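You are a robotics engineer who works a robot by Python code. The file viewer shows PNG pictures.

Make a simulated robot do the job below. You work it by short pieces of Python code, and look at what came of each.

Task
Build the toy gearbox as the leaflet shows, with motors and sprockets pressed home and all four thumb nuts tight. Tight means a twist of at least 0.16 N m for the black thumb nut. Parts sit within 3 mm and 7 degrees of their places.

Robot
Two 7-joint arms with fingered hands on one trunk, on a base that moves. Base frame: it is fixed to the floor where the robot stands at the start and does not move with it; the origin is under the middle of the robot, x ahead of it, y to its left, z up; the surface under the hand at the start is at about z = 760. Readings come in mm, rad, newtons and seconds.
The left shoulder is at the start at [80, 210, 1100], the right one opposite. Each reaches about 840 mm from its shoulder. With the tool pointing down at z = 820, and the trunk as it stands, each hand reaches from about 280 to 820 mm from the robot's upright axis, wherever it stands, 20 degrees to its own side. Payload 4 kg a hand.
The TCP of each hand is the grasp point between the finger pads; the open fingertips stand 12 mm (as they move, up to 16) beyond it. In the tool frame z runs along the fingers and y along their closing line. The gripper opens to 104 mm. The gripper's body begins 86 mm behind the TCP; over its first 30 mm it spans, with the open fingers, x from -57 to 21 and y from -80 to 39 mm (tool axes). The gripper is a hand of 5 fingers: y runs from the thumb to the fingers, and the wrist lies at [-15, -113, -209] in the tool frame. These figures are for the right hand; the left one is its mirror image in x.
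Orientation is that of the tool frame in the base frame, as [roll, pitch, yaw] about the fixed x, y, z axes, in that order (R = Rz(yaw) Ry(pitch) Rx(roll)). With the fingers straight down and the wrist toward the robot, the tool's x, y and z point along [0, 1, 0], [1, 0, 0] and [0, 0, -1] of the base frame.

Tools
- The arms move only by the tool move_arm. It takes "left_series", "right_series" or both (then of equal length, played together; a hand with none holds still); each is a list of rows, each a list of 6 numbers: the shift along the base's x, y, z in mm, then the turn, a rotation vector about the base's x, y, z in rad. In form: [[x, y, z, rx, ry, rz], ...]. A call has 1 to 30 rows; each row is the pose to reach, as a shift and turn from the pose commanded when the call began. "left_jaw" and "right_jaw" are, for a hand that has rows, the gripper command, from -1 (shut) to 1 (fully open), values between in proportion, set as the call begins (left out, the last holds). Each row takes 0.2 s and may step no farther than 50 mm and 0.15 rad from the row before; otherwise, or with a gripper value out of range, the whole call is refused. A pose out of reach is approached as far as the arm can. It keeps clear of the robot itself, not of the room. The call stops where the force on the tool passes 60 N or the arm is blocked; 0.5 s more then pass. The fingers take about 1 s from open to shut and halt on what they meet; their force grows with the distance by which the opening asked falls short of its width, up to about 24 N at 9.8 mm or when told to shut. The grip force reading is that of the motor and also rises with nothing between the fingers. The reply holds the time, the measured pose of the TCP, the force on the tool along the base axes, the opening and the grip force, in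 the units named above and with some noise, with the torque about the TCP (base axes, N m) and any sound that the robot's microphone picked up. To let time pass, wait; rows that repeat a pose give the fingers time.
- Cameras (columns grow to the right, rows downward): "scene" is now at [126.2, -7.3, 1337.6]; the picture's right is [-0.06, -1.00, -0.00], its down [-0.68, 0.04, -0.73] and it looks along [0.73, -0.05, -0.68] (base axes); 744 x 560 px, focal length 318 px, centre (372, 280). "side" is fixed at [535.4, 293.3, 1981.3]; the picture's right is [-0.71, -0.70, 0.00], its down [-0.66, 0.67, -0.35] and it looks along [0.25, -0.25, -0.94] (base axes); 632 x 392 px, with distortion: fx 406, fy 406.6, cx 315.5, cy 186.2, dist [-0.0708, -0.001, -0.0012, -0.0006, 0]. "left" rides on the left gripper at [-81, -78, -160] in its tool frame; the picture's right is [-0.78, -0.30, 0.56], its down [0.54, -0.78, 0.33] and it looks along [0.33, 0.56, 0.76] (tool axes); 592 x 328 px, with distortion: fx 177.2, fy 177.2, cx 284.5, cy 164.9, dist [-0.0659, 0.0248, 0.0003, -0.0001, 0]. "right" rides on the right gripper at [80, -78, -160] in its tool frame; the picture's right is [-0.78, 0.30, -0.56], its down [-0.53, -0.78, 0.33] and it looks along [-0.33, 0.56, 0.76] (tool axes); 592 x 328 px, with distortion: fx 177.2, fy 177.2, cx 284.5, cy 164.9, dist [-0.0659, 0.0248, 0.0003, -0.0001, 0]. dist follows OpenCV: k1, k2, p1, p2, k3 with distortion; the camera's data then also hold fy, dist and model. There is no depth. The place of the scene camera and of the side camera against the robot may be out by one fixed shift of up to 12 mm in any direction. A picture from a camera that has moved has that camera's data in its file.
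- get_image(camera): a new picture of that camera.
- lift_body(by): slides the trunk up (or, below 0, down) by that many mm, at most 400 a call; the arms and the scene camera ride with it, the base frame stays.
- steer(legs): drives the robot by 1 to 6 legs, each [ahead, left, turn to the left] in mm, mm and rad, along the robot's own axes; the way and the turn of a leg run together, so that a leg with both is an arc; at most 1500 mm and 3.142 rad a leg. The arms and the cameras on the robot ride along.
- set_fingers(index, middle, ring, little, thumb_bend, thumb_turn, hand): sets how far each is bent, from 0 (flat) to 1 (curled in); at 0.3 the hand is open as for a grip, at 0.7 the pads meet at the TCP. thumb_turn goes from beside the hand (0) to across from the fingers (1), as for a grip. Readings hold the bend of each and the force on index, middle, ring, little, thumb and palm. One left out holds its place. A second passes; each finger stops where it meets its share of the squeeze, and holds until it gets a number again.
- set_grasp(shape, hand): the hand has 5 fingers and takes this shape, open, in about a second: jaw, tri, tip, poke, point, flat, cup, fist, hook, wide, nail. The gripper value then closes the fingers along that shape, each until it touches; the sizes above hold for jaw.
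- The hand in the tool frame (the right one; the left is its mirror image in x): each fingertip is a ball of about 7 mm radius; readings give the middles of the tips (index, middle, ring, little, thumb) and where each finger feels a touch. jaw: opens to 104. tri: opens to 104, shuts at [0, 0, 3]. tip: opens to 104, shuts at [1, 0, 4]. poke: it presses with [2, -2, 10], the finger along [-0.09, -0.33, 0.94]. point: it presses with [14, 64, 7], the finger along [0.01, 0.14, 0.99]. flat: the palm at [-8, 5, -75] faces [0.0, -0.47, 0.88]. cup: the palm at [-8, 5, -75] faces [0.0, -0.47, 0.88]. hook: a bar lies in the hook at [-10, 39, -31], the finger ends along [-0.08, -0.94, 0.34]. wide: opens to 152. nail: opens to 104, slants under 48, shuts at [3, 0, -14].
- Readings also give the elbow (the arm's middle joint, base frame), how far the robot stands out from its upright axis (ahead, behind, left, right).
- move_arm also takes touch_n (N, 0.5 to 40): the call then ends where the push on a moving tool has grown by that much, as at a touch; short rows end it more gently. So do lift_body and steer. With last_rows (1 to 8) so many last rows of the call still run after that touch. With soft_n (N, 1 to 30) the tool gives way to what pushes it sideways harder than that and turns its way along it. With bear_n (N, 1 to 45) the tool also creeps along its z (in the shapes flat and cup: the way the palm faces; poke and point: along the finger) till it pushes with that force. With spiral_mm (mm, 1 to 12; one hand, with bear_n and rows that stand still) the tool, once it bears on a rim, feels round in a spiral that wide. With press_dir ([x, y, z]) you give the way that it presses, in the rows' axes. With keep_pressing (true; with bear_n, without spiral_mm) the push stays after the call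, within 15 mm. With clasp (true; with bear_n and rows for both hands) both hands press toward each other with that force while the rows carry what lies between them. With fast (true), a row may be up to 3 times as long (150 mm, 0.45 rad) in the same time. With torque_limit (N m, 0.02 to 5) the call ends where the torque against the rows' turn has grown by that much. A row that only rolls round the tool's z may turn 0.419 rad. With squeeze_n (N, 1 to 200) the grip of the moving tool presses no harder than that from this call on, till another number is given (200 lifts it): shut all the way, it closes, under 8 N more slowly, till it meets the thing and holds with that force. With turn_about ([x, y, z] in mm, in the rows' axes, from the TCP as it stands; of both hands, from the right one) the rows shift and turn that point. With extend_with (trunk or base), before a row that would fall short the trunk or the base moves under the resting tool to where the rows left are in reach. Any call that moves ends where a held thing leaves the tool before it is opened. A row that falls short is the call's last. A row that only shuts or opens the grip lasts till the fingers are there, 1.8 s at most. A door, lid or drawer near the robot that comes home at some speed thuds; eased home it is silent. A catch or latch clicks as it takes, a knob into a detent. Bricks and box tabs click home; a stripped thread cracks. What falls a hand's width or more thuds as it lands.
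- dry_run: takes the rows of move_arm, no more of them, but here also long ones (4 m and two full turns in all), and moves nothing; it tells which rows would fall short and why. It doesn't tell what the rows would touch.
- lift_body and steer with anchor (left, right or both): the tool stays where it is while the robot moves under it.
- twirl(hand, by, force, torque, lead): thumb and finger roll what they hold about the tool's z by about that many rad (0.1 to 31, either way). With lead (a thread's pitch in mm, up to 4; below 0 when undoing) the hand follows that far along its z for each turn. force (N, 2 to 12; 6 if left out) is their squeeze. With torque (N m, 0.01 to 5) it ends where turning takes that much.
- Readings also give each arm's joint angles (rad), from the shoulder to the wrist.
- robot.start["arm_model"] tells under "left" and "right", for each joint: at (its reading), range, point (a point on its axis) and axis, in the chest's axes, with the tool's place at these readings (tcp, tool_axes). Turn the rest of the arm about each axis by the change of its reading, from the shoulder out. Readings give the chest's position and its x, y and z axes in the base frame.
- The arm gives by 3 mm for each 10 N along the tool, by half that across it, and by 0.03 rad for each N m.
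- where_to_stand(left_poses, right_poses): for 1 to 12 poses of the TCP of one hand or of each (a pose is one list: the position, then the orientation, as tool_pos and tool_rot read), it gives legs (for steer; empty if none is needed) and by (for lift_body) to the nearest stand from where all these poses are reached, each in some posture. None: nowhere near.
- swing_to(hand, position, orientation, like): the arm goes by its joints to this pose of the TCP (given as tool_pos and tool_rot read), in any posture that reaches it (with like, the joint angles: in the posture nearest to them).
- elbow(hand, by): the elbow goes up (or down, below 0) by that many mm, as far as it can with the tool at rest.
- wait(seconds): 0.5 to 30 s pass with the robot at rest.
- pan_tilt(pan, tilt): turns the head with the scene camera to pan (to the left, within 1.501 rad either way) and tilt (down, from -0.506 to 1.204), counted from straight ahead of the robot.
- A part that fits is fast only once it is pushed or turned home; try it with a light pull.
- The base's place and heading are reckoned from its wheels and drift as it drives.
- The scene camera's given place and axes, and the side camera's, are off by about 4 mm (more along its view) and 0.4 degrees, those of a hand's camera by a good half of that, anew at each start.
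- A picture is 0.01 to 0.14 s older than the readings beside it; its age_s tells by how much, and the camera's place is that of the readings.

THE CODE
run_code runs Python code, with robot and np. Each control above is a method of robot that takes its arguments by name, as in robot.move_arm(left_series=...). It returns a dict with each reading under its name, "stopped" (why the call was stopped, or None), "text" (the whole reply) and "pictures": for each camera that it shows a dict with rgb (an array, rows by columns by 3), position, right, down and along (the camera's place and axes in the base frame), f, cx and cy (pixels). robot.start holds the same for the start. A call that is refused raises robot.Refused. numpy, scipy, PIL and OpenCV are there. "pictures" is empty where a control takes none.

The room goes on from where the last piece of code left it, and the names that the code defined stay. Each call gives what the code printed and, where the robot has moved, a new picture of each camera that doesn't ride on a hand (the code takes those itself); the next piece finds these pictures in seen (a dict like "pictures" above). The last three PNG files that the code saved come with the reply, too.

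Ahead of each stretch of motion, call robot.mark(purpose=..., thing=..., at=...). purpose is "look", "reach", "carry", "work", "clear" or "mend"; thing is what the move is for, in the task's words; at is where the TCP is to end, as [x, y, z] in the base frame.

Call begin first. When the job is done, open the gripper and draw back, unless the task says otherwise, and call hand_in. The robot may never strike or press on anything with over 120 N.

Request:
begin()

```text
The code runs in /workdir/runs/start0.
time: 0.0
left_tool_pos: [480.7, 109.0, 1022.7]
left_tool_rot: [-3.14, 0.0, 1.571]
left_force: [-0.7, 0.3, 0.5]
left_wrist_torque: [0.01, -0.02, 0.0]
left_gripper_width: 103.7
left_grip_force: 0.1
left_shape: jaw
left_bend: [0.3, 0.3, 0.3, 0.3, 0.3, 0.97]
left_finger forces: [0.0, 0.0, 0.0, 0.0, 0.0, 0.1]
left_fingertips: [[-6.4, 57.7, 3.0], [11.0, 58.9, 3.8], [27.8, 59.2, -1.1], [42.9, 57.1, -18.7], [0.1, -59.0, 2.1]]
left_joint angles: [-0.812, 1.21, 0.604, 1.866, -0.888, -2.014, -0.421]
left_elbow: [258.3, 4.9, 979.4]
right_tool_pos: [541.4, -288.3, 1060.7]
right_tool_rot: [-3.141, 0.0, 1.571]
right_force: [0.9, -0.3, -0.4]
right_wrist_torque: [-0.03, -0.01, -0.03]
right_gripper_width: 103.4
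right_grip_force: 0.0
right_shape: jaw
right_bend: [0.3, 0.3, 0.3, 0.3, 0.3, 0.97]
right_finger forces: [0.0, 0.1, 0.0, 0.0, 0.0, 0.1]
right_fingertips: [[5.7, 58.3, 3.3], [-11.4, 59.3, 4.1], [-28.0, 59.3, -0.1], [-42.9, 56.2, -19.0], [-0.5, -59.1, 1.6]]
right_joint angles: [0.606, 1.311, -0.447, 1.569, 0.71, -2.016, 0.25]
right_elbow: [311.3, -377.9, 1009.3]
trunk travel left (down, up): [-475.0, 365.0]
robot x, y, heading: [-3.4, 1.0, 0.002]
stands out: [618.0, 270.0, 300.0, 450.0]
chest position: [3.7, -0.7, 1099.3]
chest axes: [[1.0, 0.0, -0.0028], [0.0, 1.0, 0.0011], [0.0028, -0.0011, 1.0]]
head pan, tilt: [-0.063, 0.749]
at 0 s; pictures: scene, side
```

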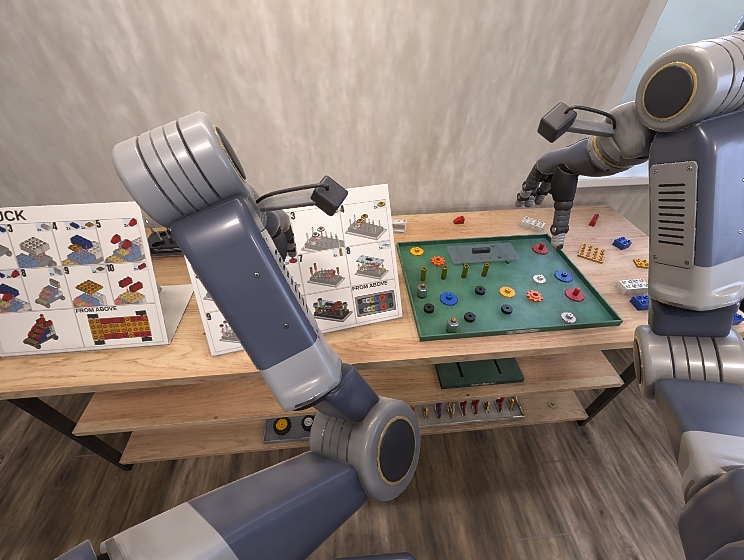

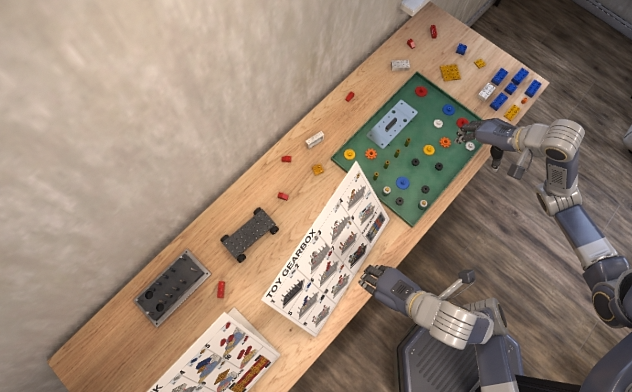

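```python
import cv2, numpy as np
from PIL import Image
print(robot.start.keys())
def save(p,name,scale=1,box=None):
    im=Image.fromarray(p['rgb'] if isinstance(p,dict) else p)
    if box: im=im.crop(box)
    if scale!=1: im=im.resize((int(im.width*scale),int(im.height*scale)),Image.LANCZOS)
    im.save(name)
r=robot.get_image(camera='left'); print(r.keys()); 
pl=r['pictures']['left']
print({k:v for k,v in pl.items() if k!='rgb'})
pr=robot.get_image(camera='right')['pictures']['right']
save(pl,'l.png',2); save(pr,'r.png',2)
ps=robot.get_image(camera='side')['pictures']['side']
save(ps,'s.png',4,(230,60,550,350))
print(robot.start['arm_model'])
```

```text
dict_keys(['stopped', 'text', 'time', 'left_tool_pos', 'left_tool_rot', 'left_force', 'left_wrist_torque', 'left_gripper_width', 'left_grip_force', 'left_shape', 'left_bend', 'left_finger forces', 'left_fingertips', 'left_joint angles', 'left_elbow', 'right_tool_pos', 'right_tool_rot', 'right_force', 'right_wrist_torque', 'right_gripper_width', 'right_grip_force', 'right_shape', 'right_bend', 'right_finger forces', 'right_fingertips', 'right_joint angles', 'right_elbow', 'trunk travel left (down, up)', 'robot x, y, heading', 'stands out', 'chest position', 'chest axes', 'head pan, tilt', 'pictures', 'arm_model'])
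dict_keys(['stopped', 'text', 'taken', 'pictures'])
{'position': array([ 405.1,   28.8, 1182.4]), 'right': array([-0.2967, -0.7754, -0.5573]), 'down': array([-0.7772,  0.5352, -0.331 ]), 'along': array([ 0.5549,  0.3349, -0.7615]), 'f': 177.2, 'cx': 284.5, 'cy': 164.9, 'fy': 177.2, 'dist': array([-0.0659,  0.0248,  0.0003, -0.0001,  0.    ]), 'model': 'radial', 'age_s': 0.022}
{'left': {'at': [-0.81245, 1.20969, 0.60388, 1.86576, -0.88802, -2.01446, -0.42062], 'range': [[-1.8675, 1.8675], [-1.15192, 2.16421], [-2.56563, 2.56563], [0.03491, 2.56563], [-2.86234, 2.86234], [-2.00713, 2.00713], [-3.00197, 3.00197]], 'point': [[76.7, 211.3, 70.1], [76.9, 211.3, 0.1], [134.9, 150.1, -31.5], [258.0, 3.8, -120.6], [280.2, 51.3, -37.7], [361.0, 126.7, 133.7], [403.4, 126.7, 78.0]], 'axis': [[-0.0028, 0.0011, 1.0], [-0.7259, -0.6878, -0.0013], [-0.6444, 0.6795, 0.3507], [-0.4611, -0.7112, 0.5307], [-0.3963, -0.37, -0.8402], [0.325, -0.9125, 0.2485], [-0.6054, 0.0012, 0.7959]], 'slides': [False, False, False, False, False, False, False], 'tcp': [475.4, 111.4, -75.0], 'tool_axes': [[0.0001, 1.0, -0.0014], [1.0, -0.0001, 0.0045], [0.0045, -0.0014, -1.0]]}, 'right': {'at': [0.60615, 1.31092, -0.44715, 1.56853, 0.71017, -2.01516, 0.24941], 'range': [[-1.8675, 1.8675], [-1.15192, 2.16421], [-2.56563, 2.56563], [0.03491, 2.56563], [-2.86234, 2.86234], [-2.00713, 2.00713], [-3.00197, 3.00197]], 'point': [[76.7, -208.7, 70.6], [76.9, -208.7, 0.6], [148.4, -258.3, -22.3], [306.7, -378.5, -93.1], [332.7, -346.1, -4.3], [421.6, -300.5, 173.6], [464.0, -300.6, 117.8]], 'axis': [[0.0028, -0.0011, -1.0], [-0.5697, -0.8218, -0.0007], [0.795, -0.5509, -0.2541], [-0.4236, -0.8039, 0.4175], [0.436, 0.2231, 0.8719], [0.1965, -0.969, 0.1497], [0.6055, -0.0001, -0.7959]], 'slides': [False, False, False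, False, False, False, False], 'tcp': [536.1, -285.6, -35.1], 'tool_axes': [[0.0, 1.0, -0.0002], [1.0, 0.0, 0.0046], [0.0046, -0.0002, -1.0]]}}
at 0 s; pictures: l.png, r.png, s.png
```

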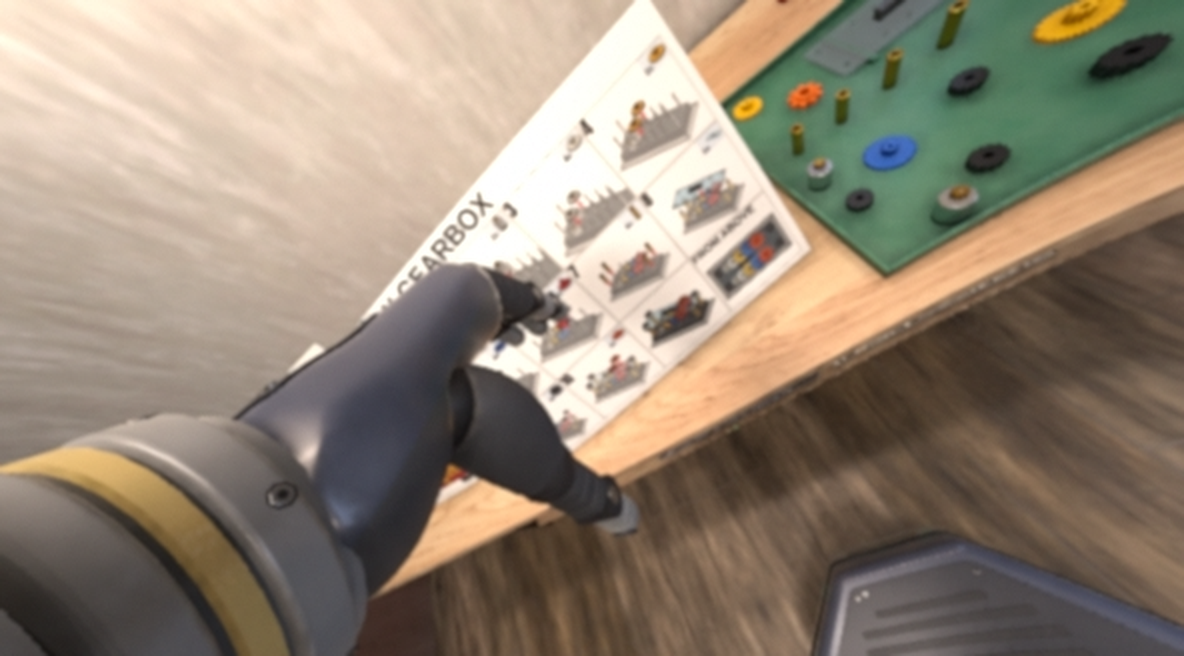

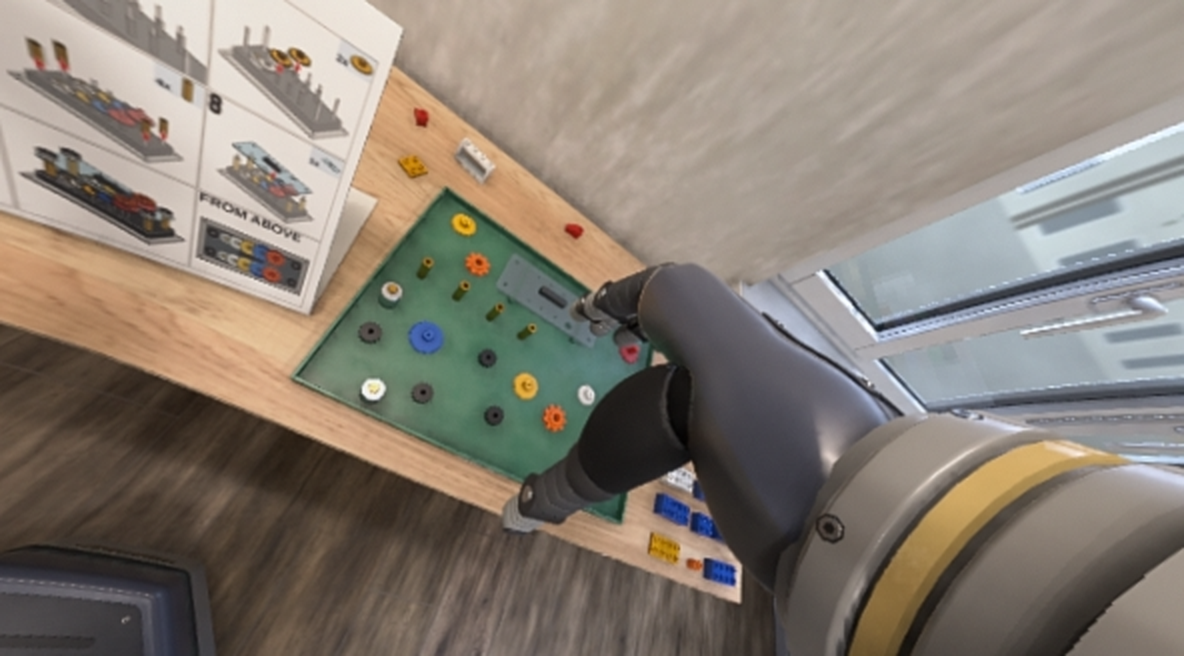

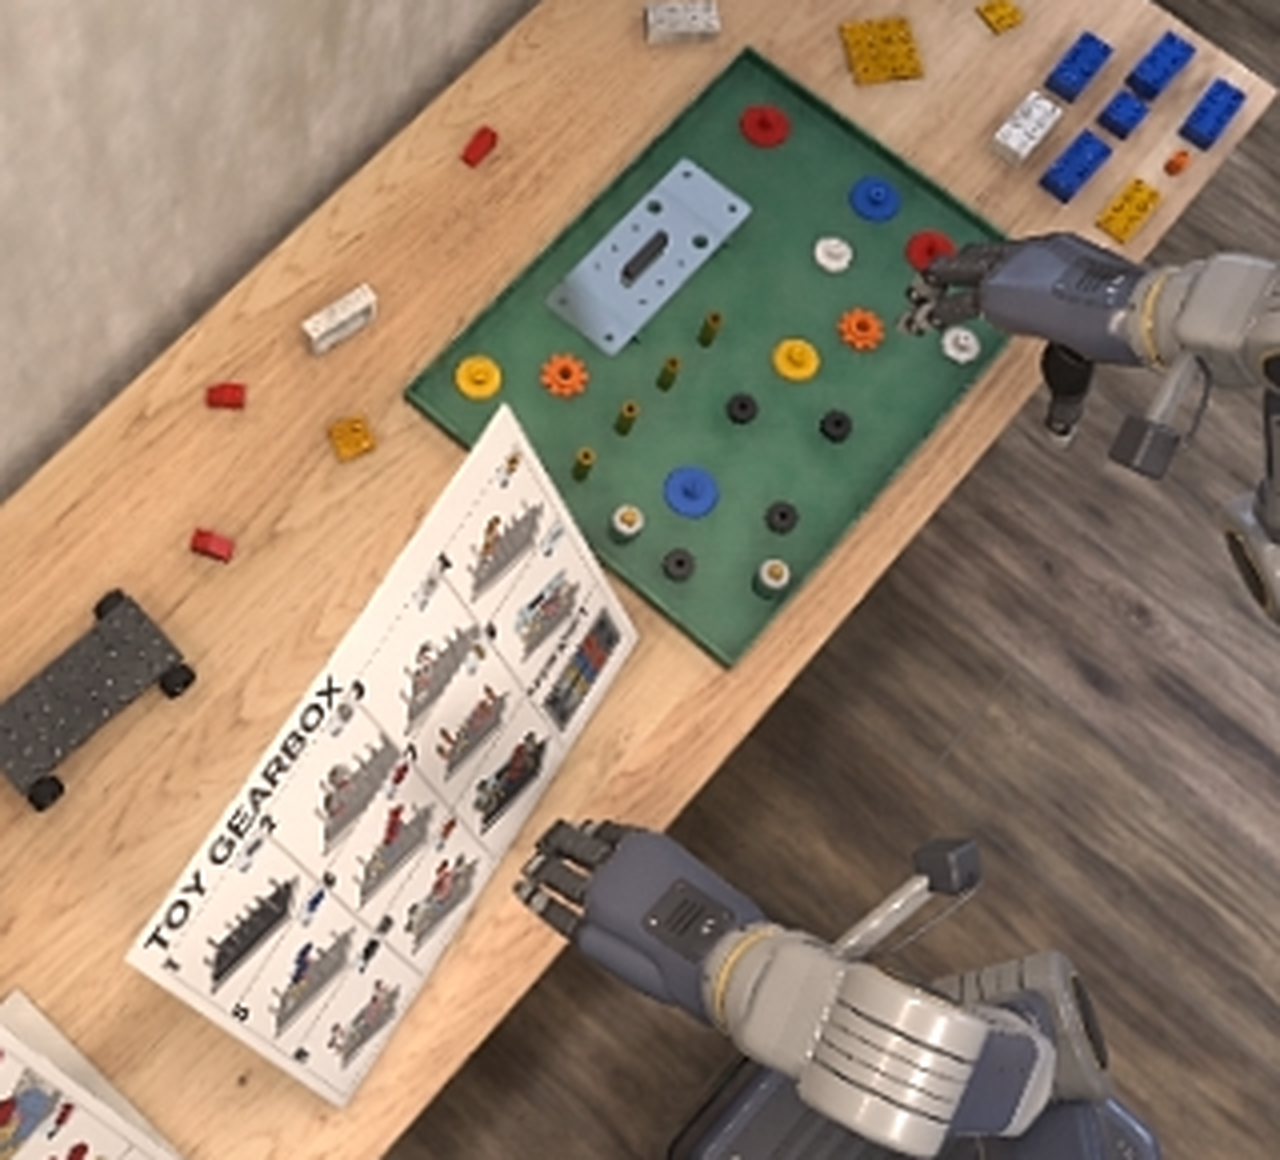

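```python
from scipy.spatial.transform import Rotation as Rot
def K_(p):
    return np.array([[p['f'],0,p['cx']],[0,p.get('fy',p['f']),p['cy']],[0,0,1.]])
def D_(p):
    d=p.get('dist',None)
    return np.zeros(5) if d is None else np.array(d,float)
def Rc(p): return np.array([p['right'],p['down'],p['along']],float)
def ray(p,u,v):
    xy=cv2.undistortPointsIter(np.array([[[u,v]]],float),K_(p),D_(p),None,None,(cv2.TERM_CRITERIA_COUNT|cv2.TERM_CRITERIA_EPS,100,1e-9))[0,0]
    d=Rc(p).T@np.array([xy[0],xy[1],1.]); return d/np.linalg.norm(d)
def hit(p,u,v,z=760):
    d=ray(p,u,v); o=np.array(p['position'],float); return o+d*(z-o[2])/d[2]
def proj(p,P):
    P=np.atleast_2d(np.array(P,float)); Q=(P-np.array(p['position']))@Rc(p).T
    uv,_=cv2.projectPoints(Q,np.zeros(3),np.zeros(3),K_(p),D_(p)); return uv[:,0,:]
def tri(obs):
    A=np.zeros((3,3));b=np.zeros(3)
    for p,u,v in obs:
        d=ray(p,u,v);M=np.eye(3)-np.outer(d,d);A+=M;b+=M@np.array(p['position'])
    X=np.linalg.solve(A,b)
    return X,[np.round(proj(p,X)[0]-[u,v],1) for p,u,v in obs]
np.set_printoptions(precision=1,suppress=True,linewidth=200)
def ortho(p,x0,x1,y0,y1,z=760,s=1.0):
    # top-down: up = +x, left=+y
    xs=np.arange(x1,x0,-1/s); ys=np.arange(y1,y0,-1/s)
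    X,Y=np.meshgrid(xs,ys,indexing='ij')
    P=np.stack([X.ravel(),Y.ravel(),np.full(X.size,z)],1)
    uv=proj(p,P).astype(np.float32)
    Q=(P-np.array(p['position']))@Rc(p).T
    uv[Q[:,2]<1]=-1
    return cv2.remap(p['rgb'],uv[:,0].reshape(X.shape),uv[:,1].reshape(X.shape),cv2.INTER_CUBIC)
def grid(im,x0,x1,y0,y1,s,step=100):
    im=im.copy()
    for x in range(int(np.ceil(x0/step))*step,int(x1)+1,step):
        r=int((x1-x)*s); cv2.line(im,(0,r),(12,r),(255,0,255),1); cv2.putText(im,str(x),(14,r+4),0,0.4,(255,0,255),1)
    for y in range(int(np.ceil(y0/step))*step,int(y1)+1,step):
        c=int((y1-y)*s); cv2.line(im,(c,0),(c,12),(255,0,255),1); cv2.putText(im,str(y),(c-14,26),0,0.4,(255,0,255),1)
    return im
def stack(cam,n=6):
    ps=[robot.get_image(camera=cam)['pictures'][cam] for _ in range(n)]
    p=dict(ps[0]); p['rgb']=np.mean([q['rgb'].astype(float) for q in ps],0).round().astype(np.uint8); return p
ps=stack('side')
o=ortho(ps,350,1100,-750,1000,760,1.0)
save(grid(o,350,1100,-750,1000,1.0),'o.png')
save(ps,'s.png',8,(120,230,300,340))
pc=stack('scene')
save(pc,'c.png',4,(380,210,660,450))
for n,(u,v) in dict(base=(172,287),chassis=(250,235),trayc1=(333,159),trayc2=(417,72),trayc3=(412,226),leaf1=(263,300),leaf2=(315,336),leaf3=(389,220)).items(): print(n,hit(ps,u,v))
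```

```text
base [934.6 496.3 760. ]
chassis [886.3 224.6 760. ]
trayc1 [ 881.  -139.8  760. ]
trayc2 [ 902.2 -603.9  760. ]
trayc3 [ 548.2 -148.   760. ]
leaf1 [715.3 329.5 760. ]
leaf2 [536.6 293.9 760. ]
leaf3 [ 612.4 -112.2  760. ]
at 0 s; pictures: o.png, s.png, c.png
```

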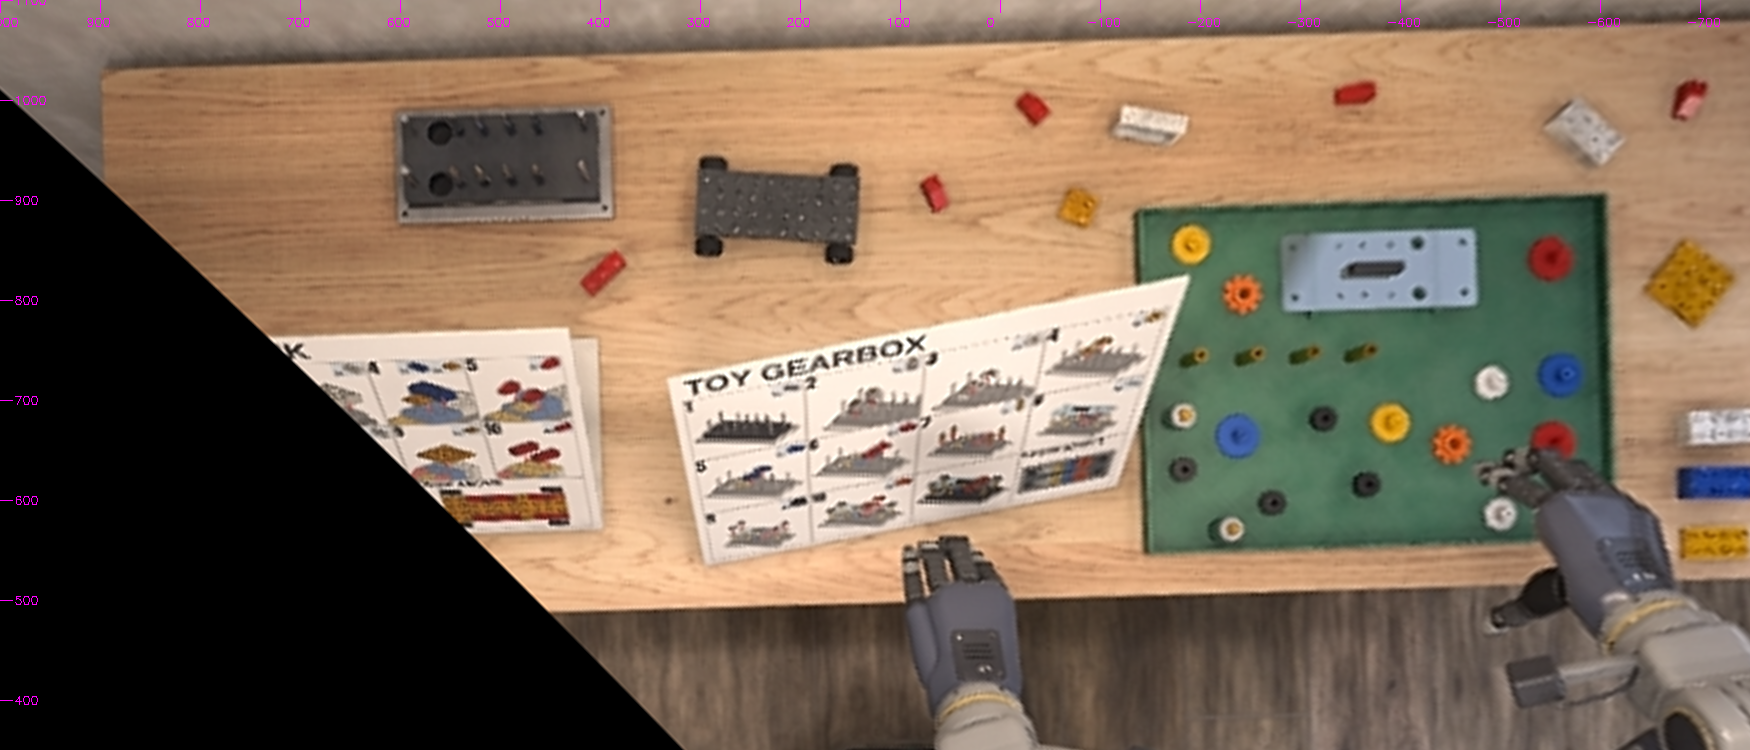

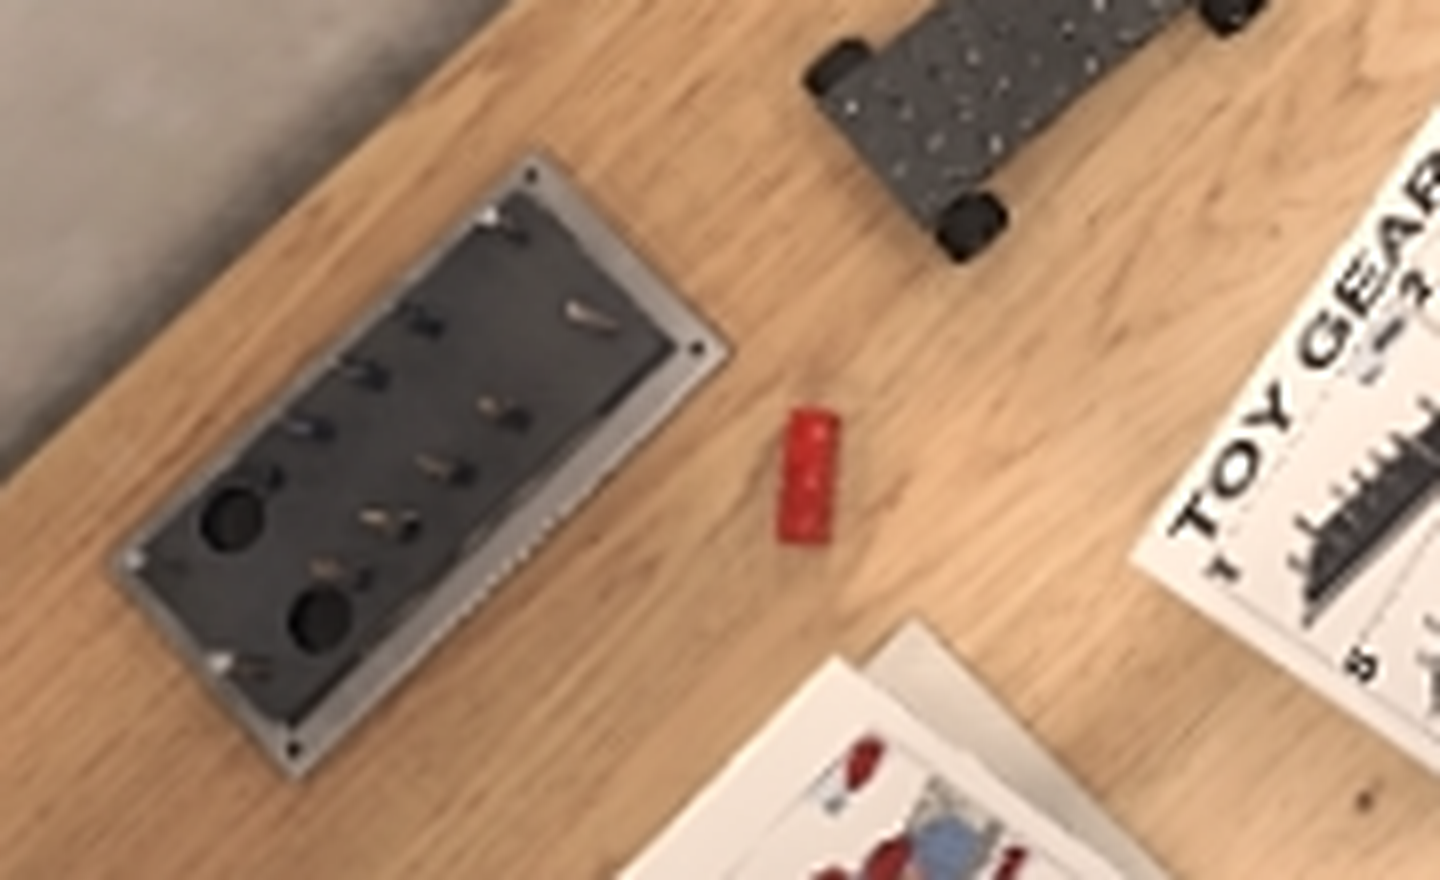

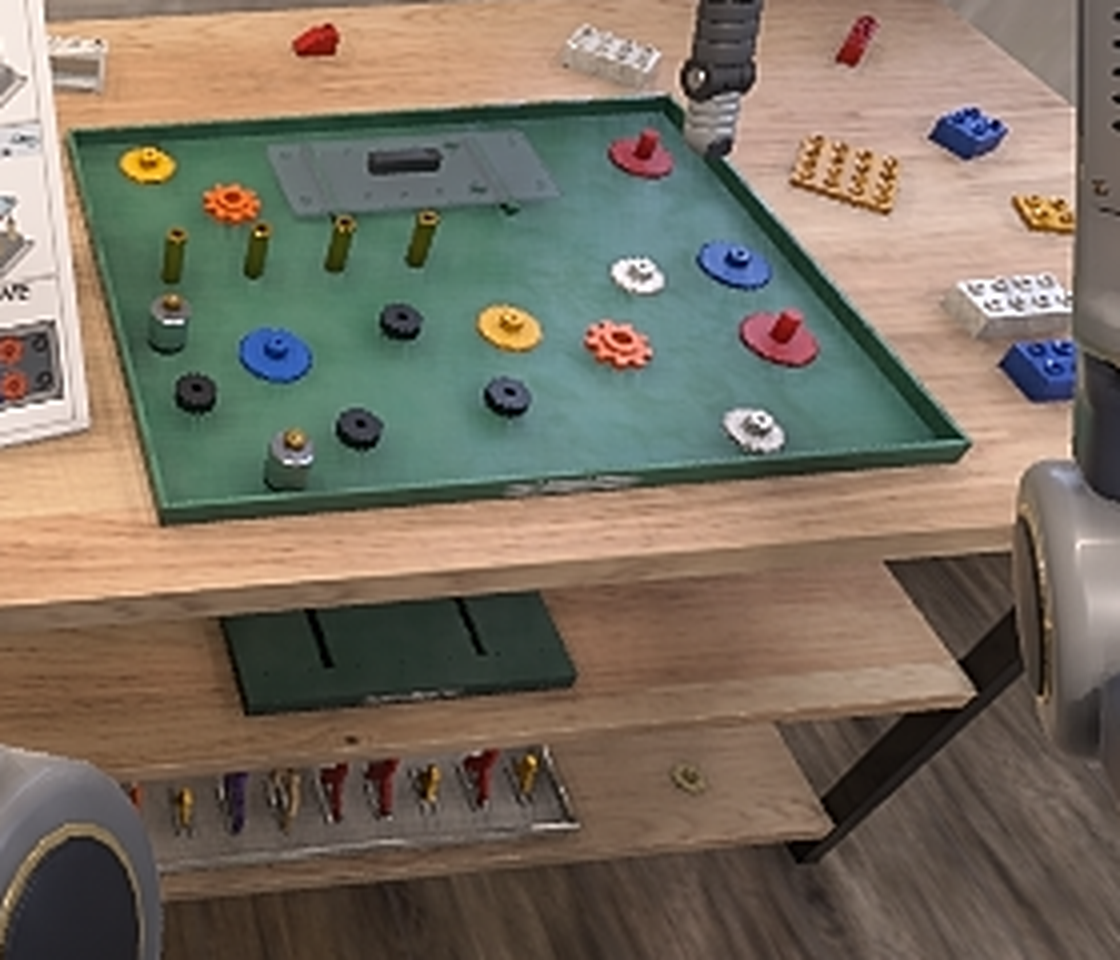

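```python
save(pc,'c.png',4,(0,170,420,380))
save(ps,'s.png',5,(120,150,420,392))
for n,(a,b) in dict(gTR=((387.5,184),(356,161)),gBR=((402,316),(389.5,219.5)),gBL=((212,355),(315.5,336.5)),tTR=((139,201),(224.5,312)),tBR=((168,344),(277,356)),tray_nl=((420,341),(412,226.5)),tray_fl=((397,242.5),(331,159)),tray_fr=((547,234),(417,71.5))).items():
    print(n,tri([(pc,*a),(ps,*b)]))
down=[-3.1416,0,1.5708]
for P in [(935,496,800),(975,590,800),(660,-550,770),(850,-550,770)]:
    for h in ['left','right']:
        print(P,h,robot.where_to_stand(**{h+'_poses':[list(P)+down]})['text'])
```

```text
gTR (array([ 759.9,  -82. , 1023.6]), [array([ 0.8, -0.3]), array([-0.4,  0.6])])
gBR (array([ 611.7, -111. ,  762.8]), [array([ 1. , -0.4]), array([-0.4,  0.7])])
gBL (array([530.5, 299.2, 767. ]), [array([ 3.2, -1.8]), array([-0.3,  2.5])])
tTR (array([ 715. ,  406.5, 1027.3]), [array([ 3.3, -1. ]), array([-0.5,  2.7])])
tBR (array([571.6, 411.5, 756.9]), [array([ 2.4, -1.3]), array([-0.1,  1.9])])
tray_nl (array([ 546.5, -145.3,  751.5]), [array([ 1.8, -0.8]), array([-0.7,  1.2])])
tray_fl (array([ 880.6, -128.8,  777.5]), [array([ 0.1, -0. ]), array([-0. ,  0.1])])
tray_fr (array([ 899.5, -594.9,  773.7]), [array([ 0.2, -0. ]), array([-0.1,  0.1])])
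(935, 496, 800) left legs: [[300.0, 150.0, 0.0]]
by: 0.0
(935, 496, 800) right legs: [[300.0, 300.0, 0.0], [0.0, 0.0, 0.524]]
by: 0.0
(975, 590, 800) left legs: [[300.0, 225.0, 0.0], [0.0, 0.0, -0.262]]
by: 0.0
(975, 590, 800) right legs: [[300.0, 300.0, 0.0], [0.0, 0.0, 1.047]]
by: 0.0
(660, -550, 770) left legs: [[225.0, -375.0, 0.0]]
by: 0.0
(660, -550, 770) right legs: [[150.0, -75.0, 0.0]]
by: 0.0
(850, -550, 770) left legs: [[300.0, -450.0, 0.0]]
by: 0.0
(850, -550, 770) right legs: [[300.0, -75.0, 0.0]]
by: 0.0
at 0 s; pictures: scene, side, c.png, s.png
```

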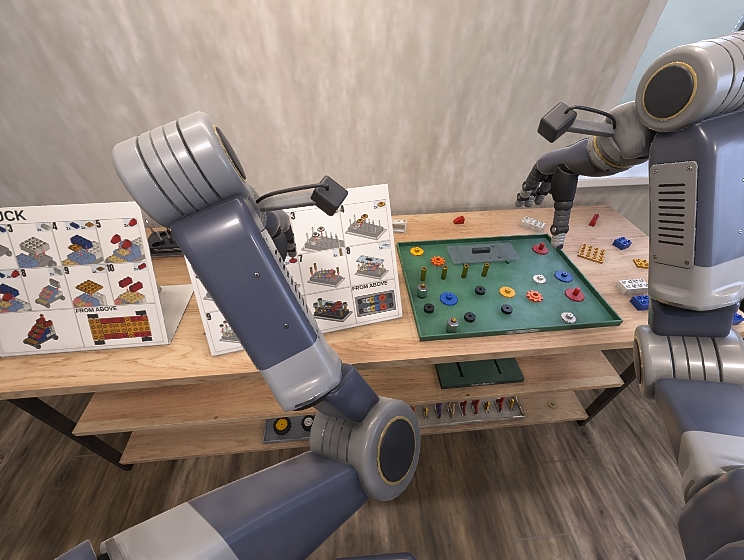

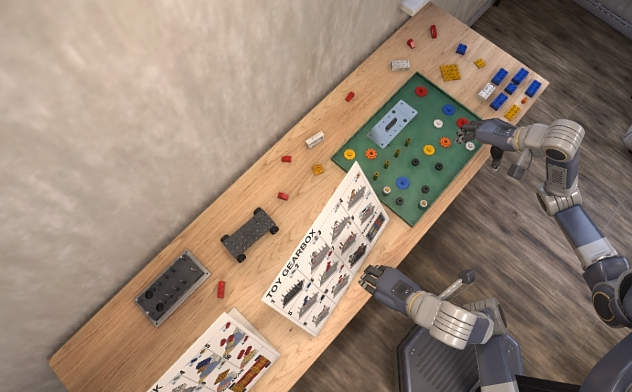

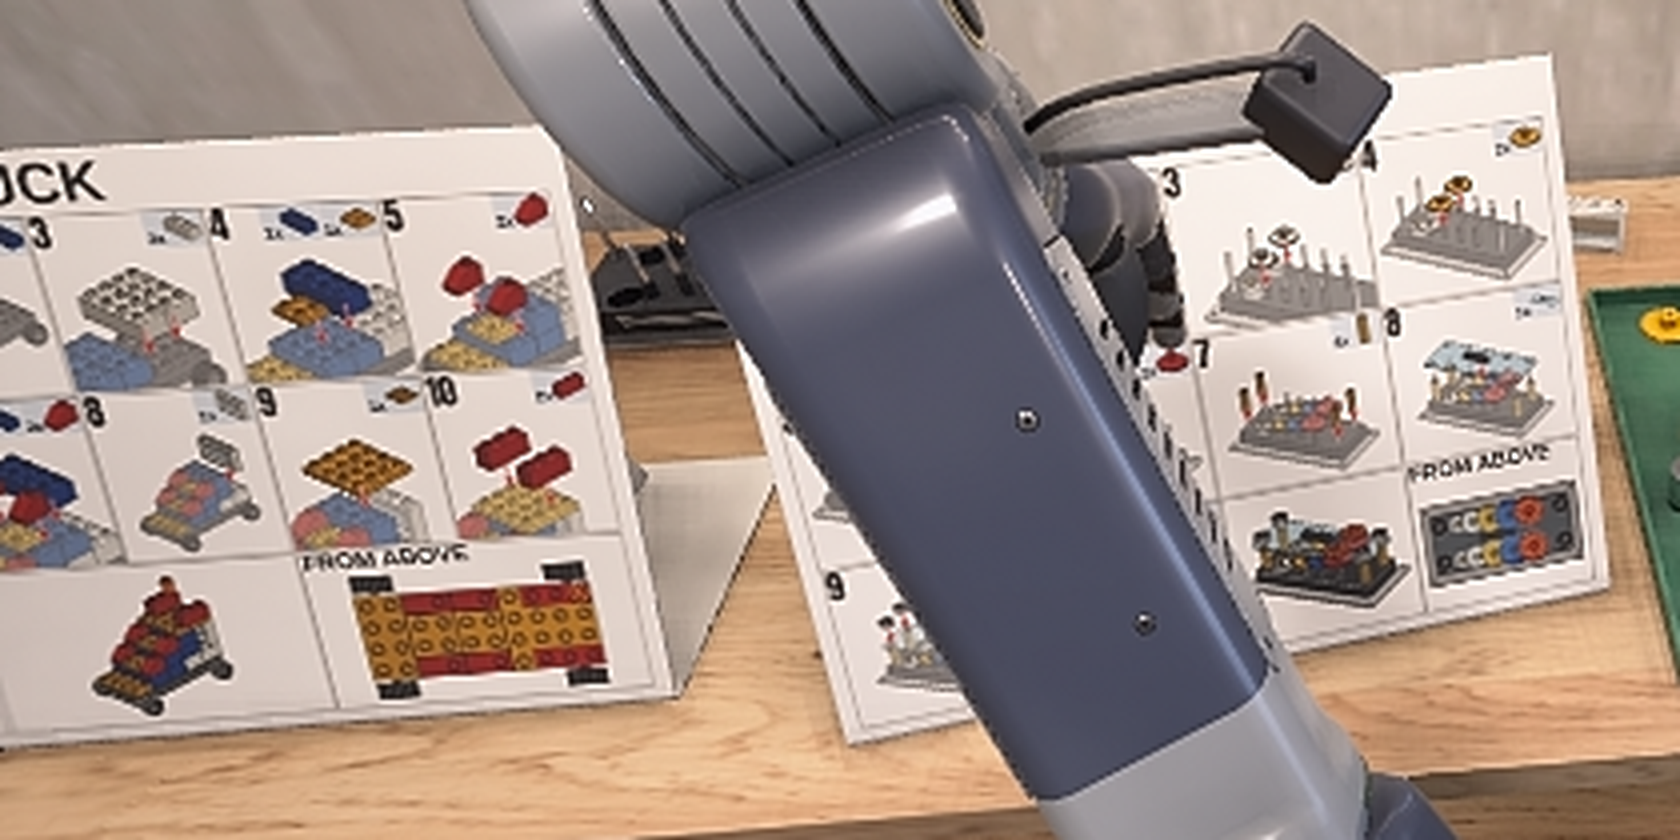

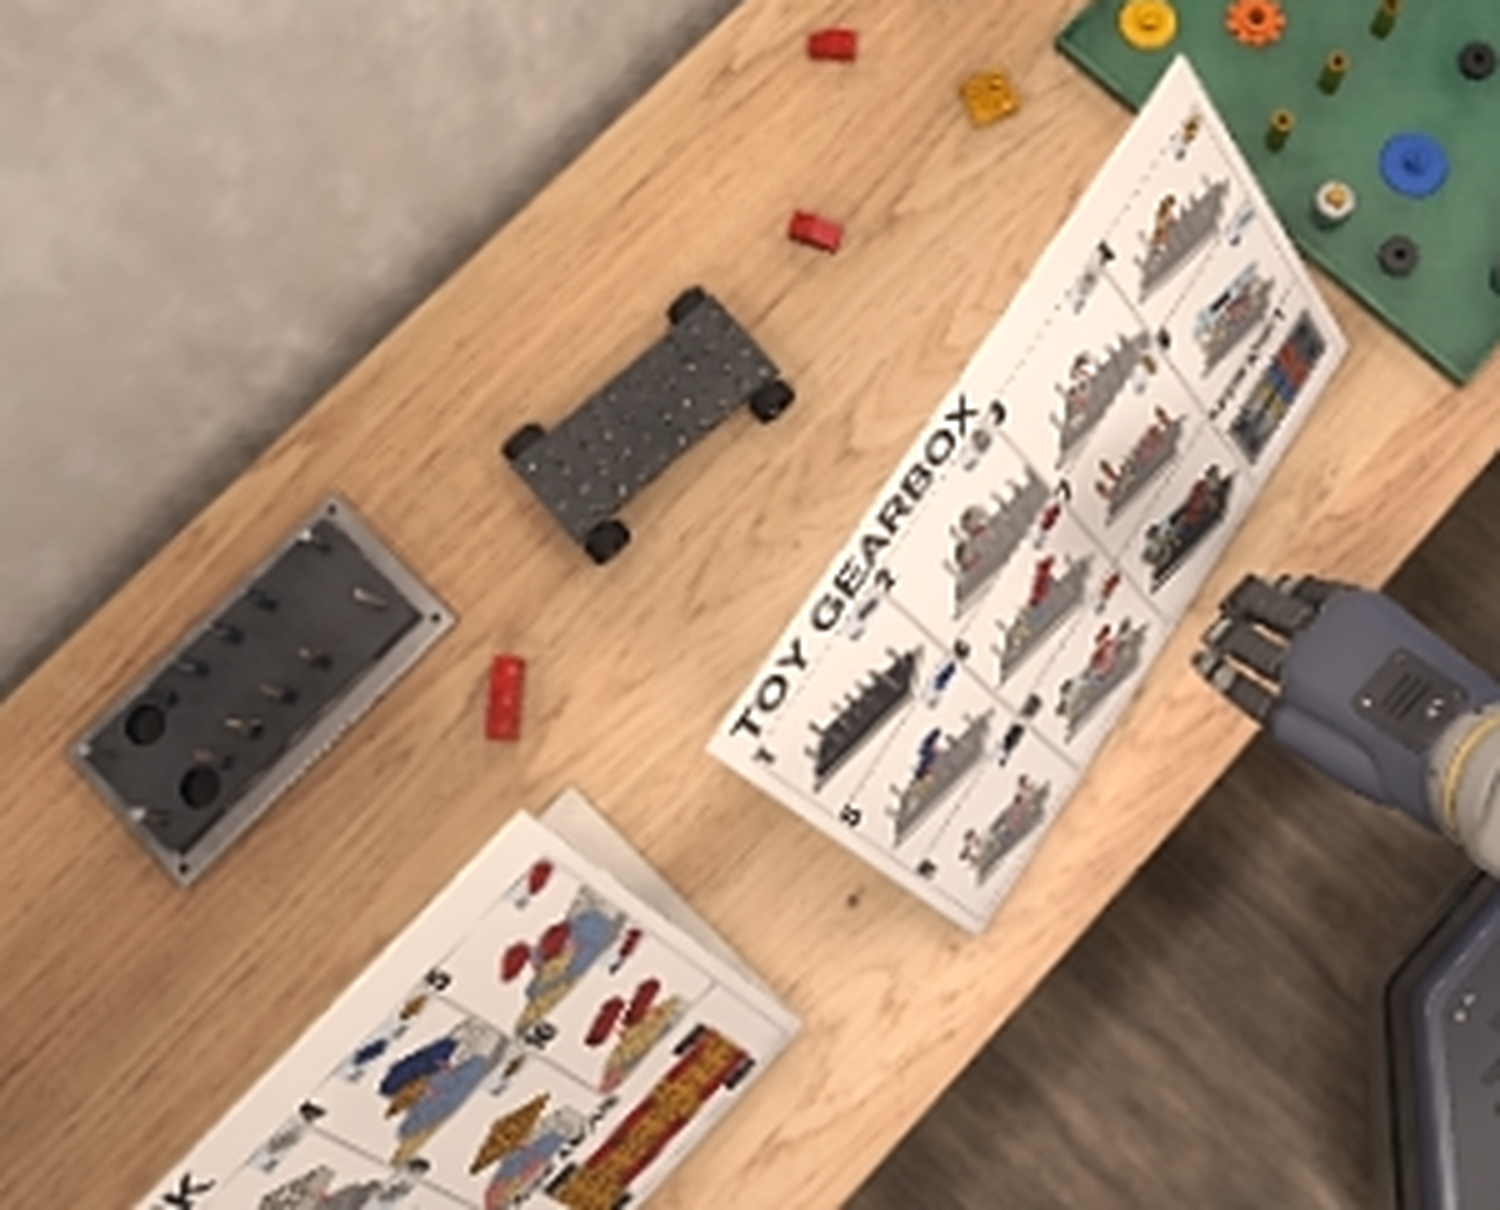

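```python
def hitx(p,u,v,x):
    d=ray(p,u,v); o=np.array(p['position'],float); return o+d*(x-o[0])/d[0]
for x in (500,550,600,650):
    print(x,[hitx(pc,u,v,x) for u,v in [(588,419),(120,463),(623,383),(72,434)]])
print('leg feet', hit(pc,581,426,0),hit(pc,127,470,0))
print('table', hit(ps,48,361),hit(ps,550,82),hit(ps,430,2),hit(ps,300,380))
save(pc,'c.png',2,(0,280,744,560))
save(ps,'s.png',4,(330,130,632,392))
pl=stack('left');pr=stack('right')
print(tri([(pl,471,267),(pr,86,278)]))
for z in (100,150,200,250,300): print(z,[hit(pl,u,v,z) for u,v in [(471,267),(416,281),(590,313)]],[hit(pr,u,v,z) for u,v in [(24,273),(97,284),(106,325)]],[hit(ps,u,v,z) for u,v in [(396,350),(417,323),(400,388)]])
```

```text
500 [array([ 500. , -687.6,  369.2]), array([500. , 739.4, 269.8]), array([ 500. , -677. ,  585.5]), array([500. , 742.1, 491.7])]
550 [array([ 550. , -778.6,  239.7]), array([550. , 839.3, 126.9]), array([ 550. , -766.6,  484.8]), array([550. , 842.3, 378.6])]
600 [array([ 600. , -869.6,  110.1]), array([600. , 939.1, -15.9]), array([ 600. , -856.1,  384.2]), array([600. , 942.6, 265.4])]
650 [array([ 650. , -960.6,  -19.4]), array([ 650. , 1039. , -158.8]), array([ 650. , -945.7,  283.6]), array([ 650. , 1042.8,  152.3])]
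leg feet [ 616.5 -902.1    0. ] [568.1 889.4   0. ]
table [1026.8  894.7  760. ] [ 526.9 -925.8  760. ] [1076.9 -903.   760. ] [484.1 406.3 760. ]
(array([277.6, -82.5, 274.7]), [array([-3.3, -3.1]), array([-2.7,  3.7])])
100 [array([ 241.1, -105.8,  100. ]), array([247.9, 105.1, 100. ]), array([  99.5, -256.5,  100. ])] [array([239.4,  98.5, 100. ]), array([ 245. , -103.4,  100. ]), array([ 139.3, -222.9,  100. ])] [array([243.1,  89.5, 100. ]), array([250.4, -61.3, 100. ]), array([128.6, 193.3, 100. ])]
150 [array([248.7, -99.6, 150. ]), array([255.2, 101.6, 150. ]), array([ 113.6, -243.3,  150. ])] [array([249.4,  84.9, 150. ]), array([ 254.8, -108. ,  150. ]), array([ 153.9, -222.2,  150. ])] [array([250.9,  94.9, 150. ]), array([258. , -51.9, 150. ]), array([139.4, 195.9, 150. ])]
200 [array([256.2, -93.4, 200. ]), array([262.4,  98.1, 200. ]), array([ 127.7, -230.1,  200. ])] [array([259.5,  71.2, 200. ]), array([ 264.6, -112.7,  200. ]), array([ 168.4, -221.5,  200. ])] [array([258.7, 100.3, 200. ]), array([265.6, -42.4, 200. ]), array([150.3, 198.6, 200. ])]
250 [array([263.8, -87.1, 250. ]), array([269.7,  94.5, 250. ]), array([ 141.8, -216.9,  250. ])] [array([269.6,  57.6, 250. ]), array([ 274.4, -117.3,  250. ]), array([ 182.9, -220.8,  250. ])] [array([266.4, 105.7, 250. ]), array([273.1, -33. , 250. ]), array([161.1, 201.3, 250. ])]
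300 [array([271.4, -80.9, 300. ]), array([277.,  91., 300.]), array([ 156. , -203.7,  300. ])] [array([279.6,  43.9, 300. ]), array([ 284.2, -122. ,  300. ]), array([ 197.4, -220.1,  300. ])] [array([274.2, 111.1, 300. ]), array([280.7, -23.6, 300. ]), array([171.9, 203.9, 300. ])]
at 0 s; pictures: c.png, s.png
```

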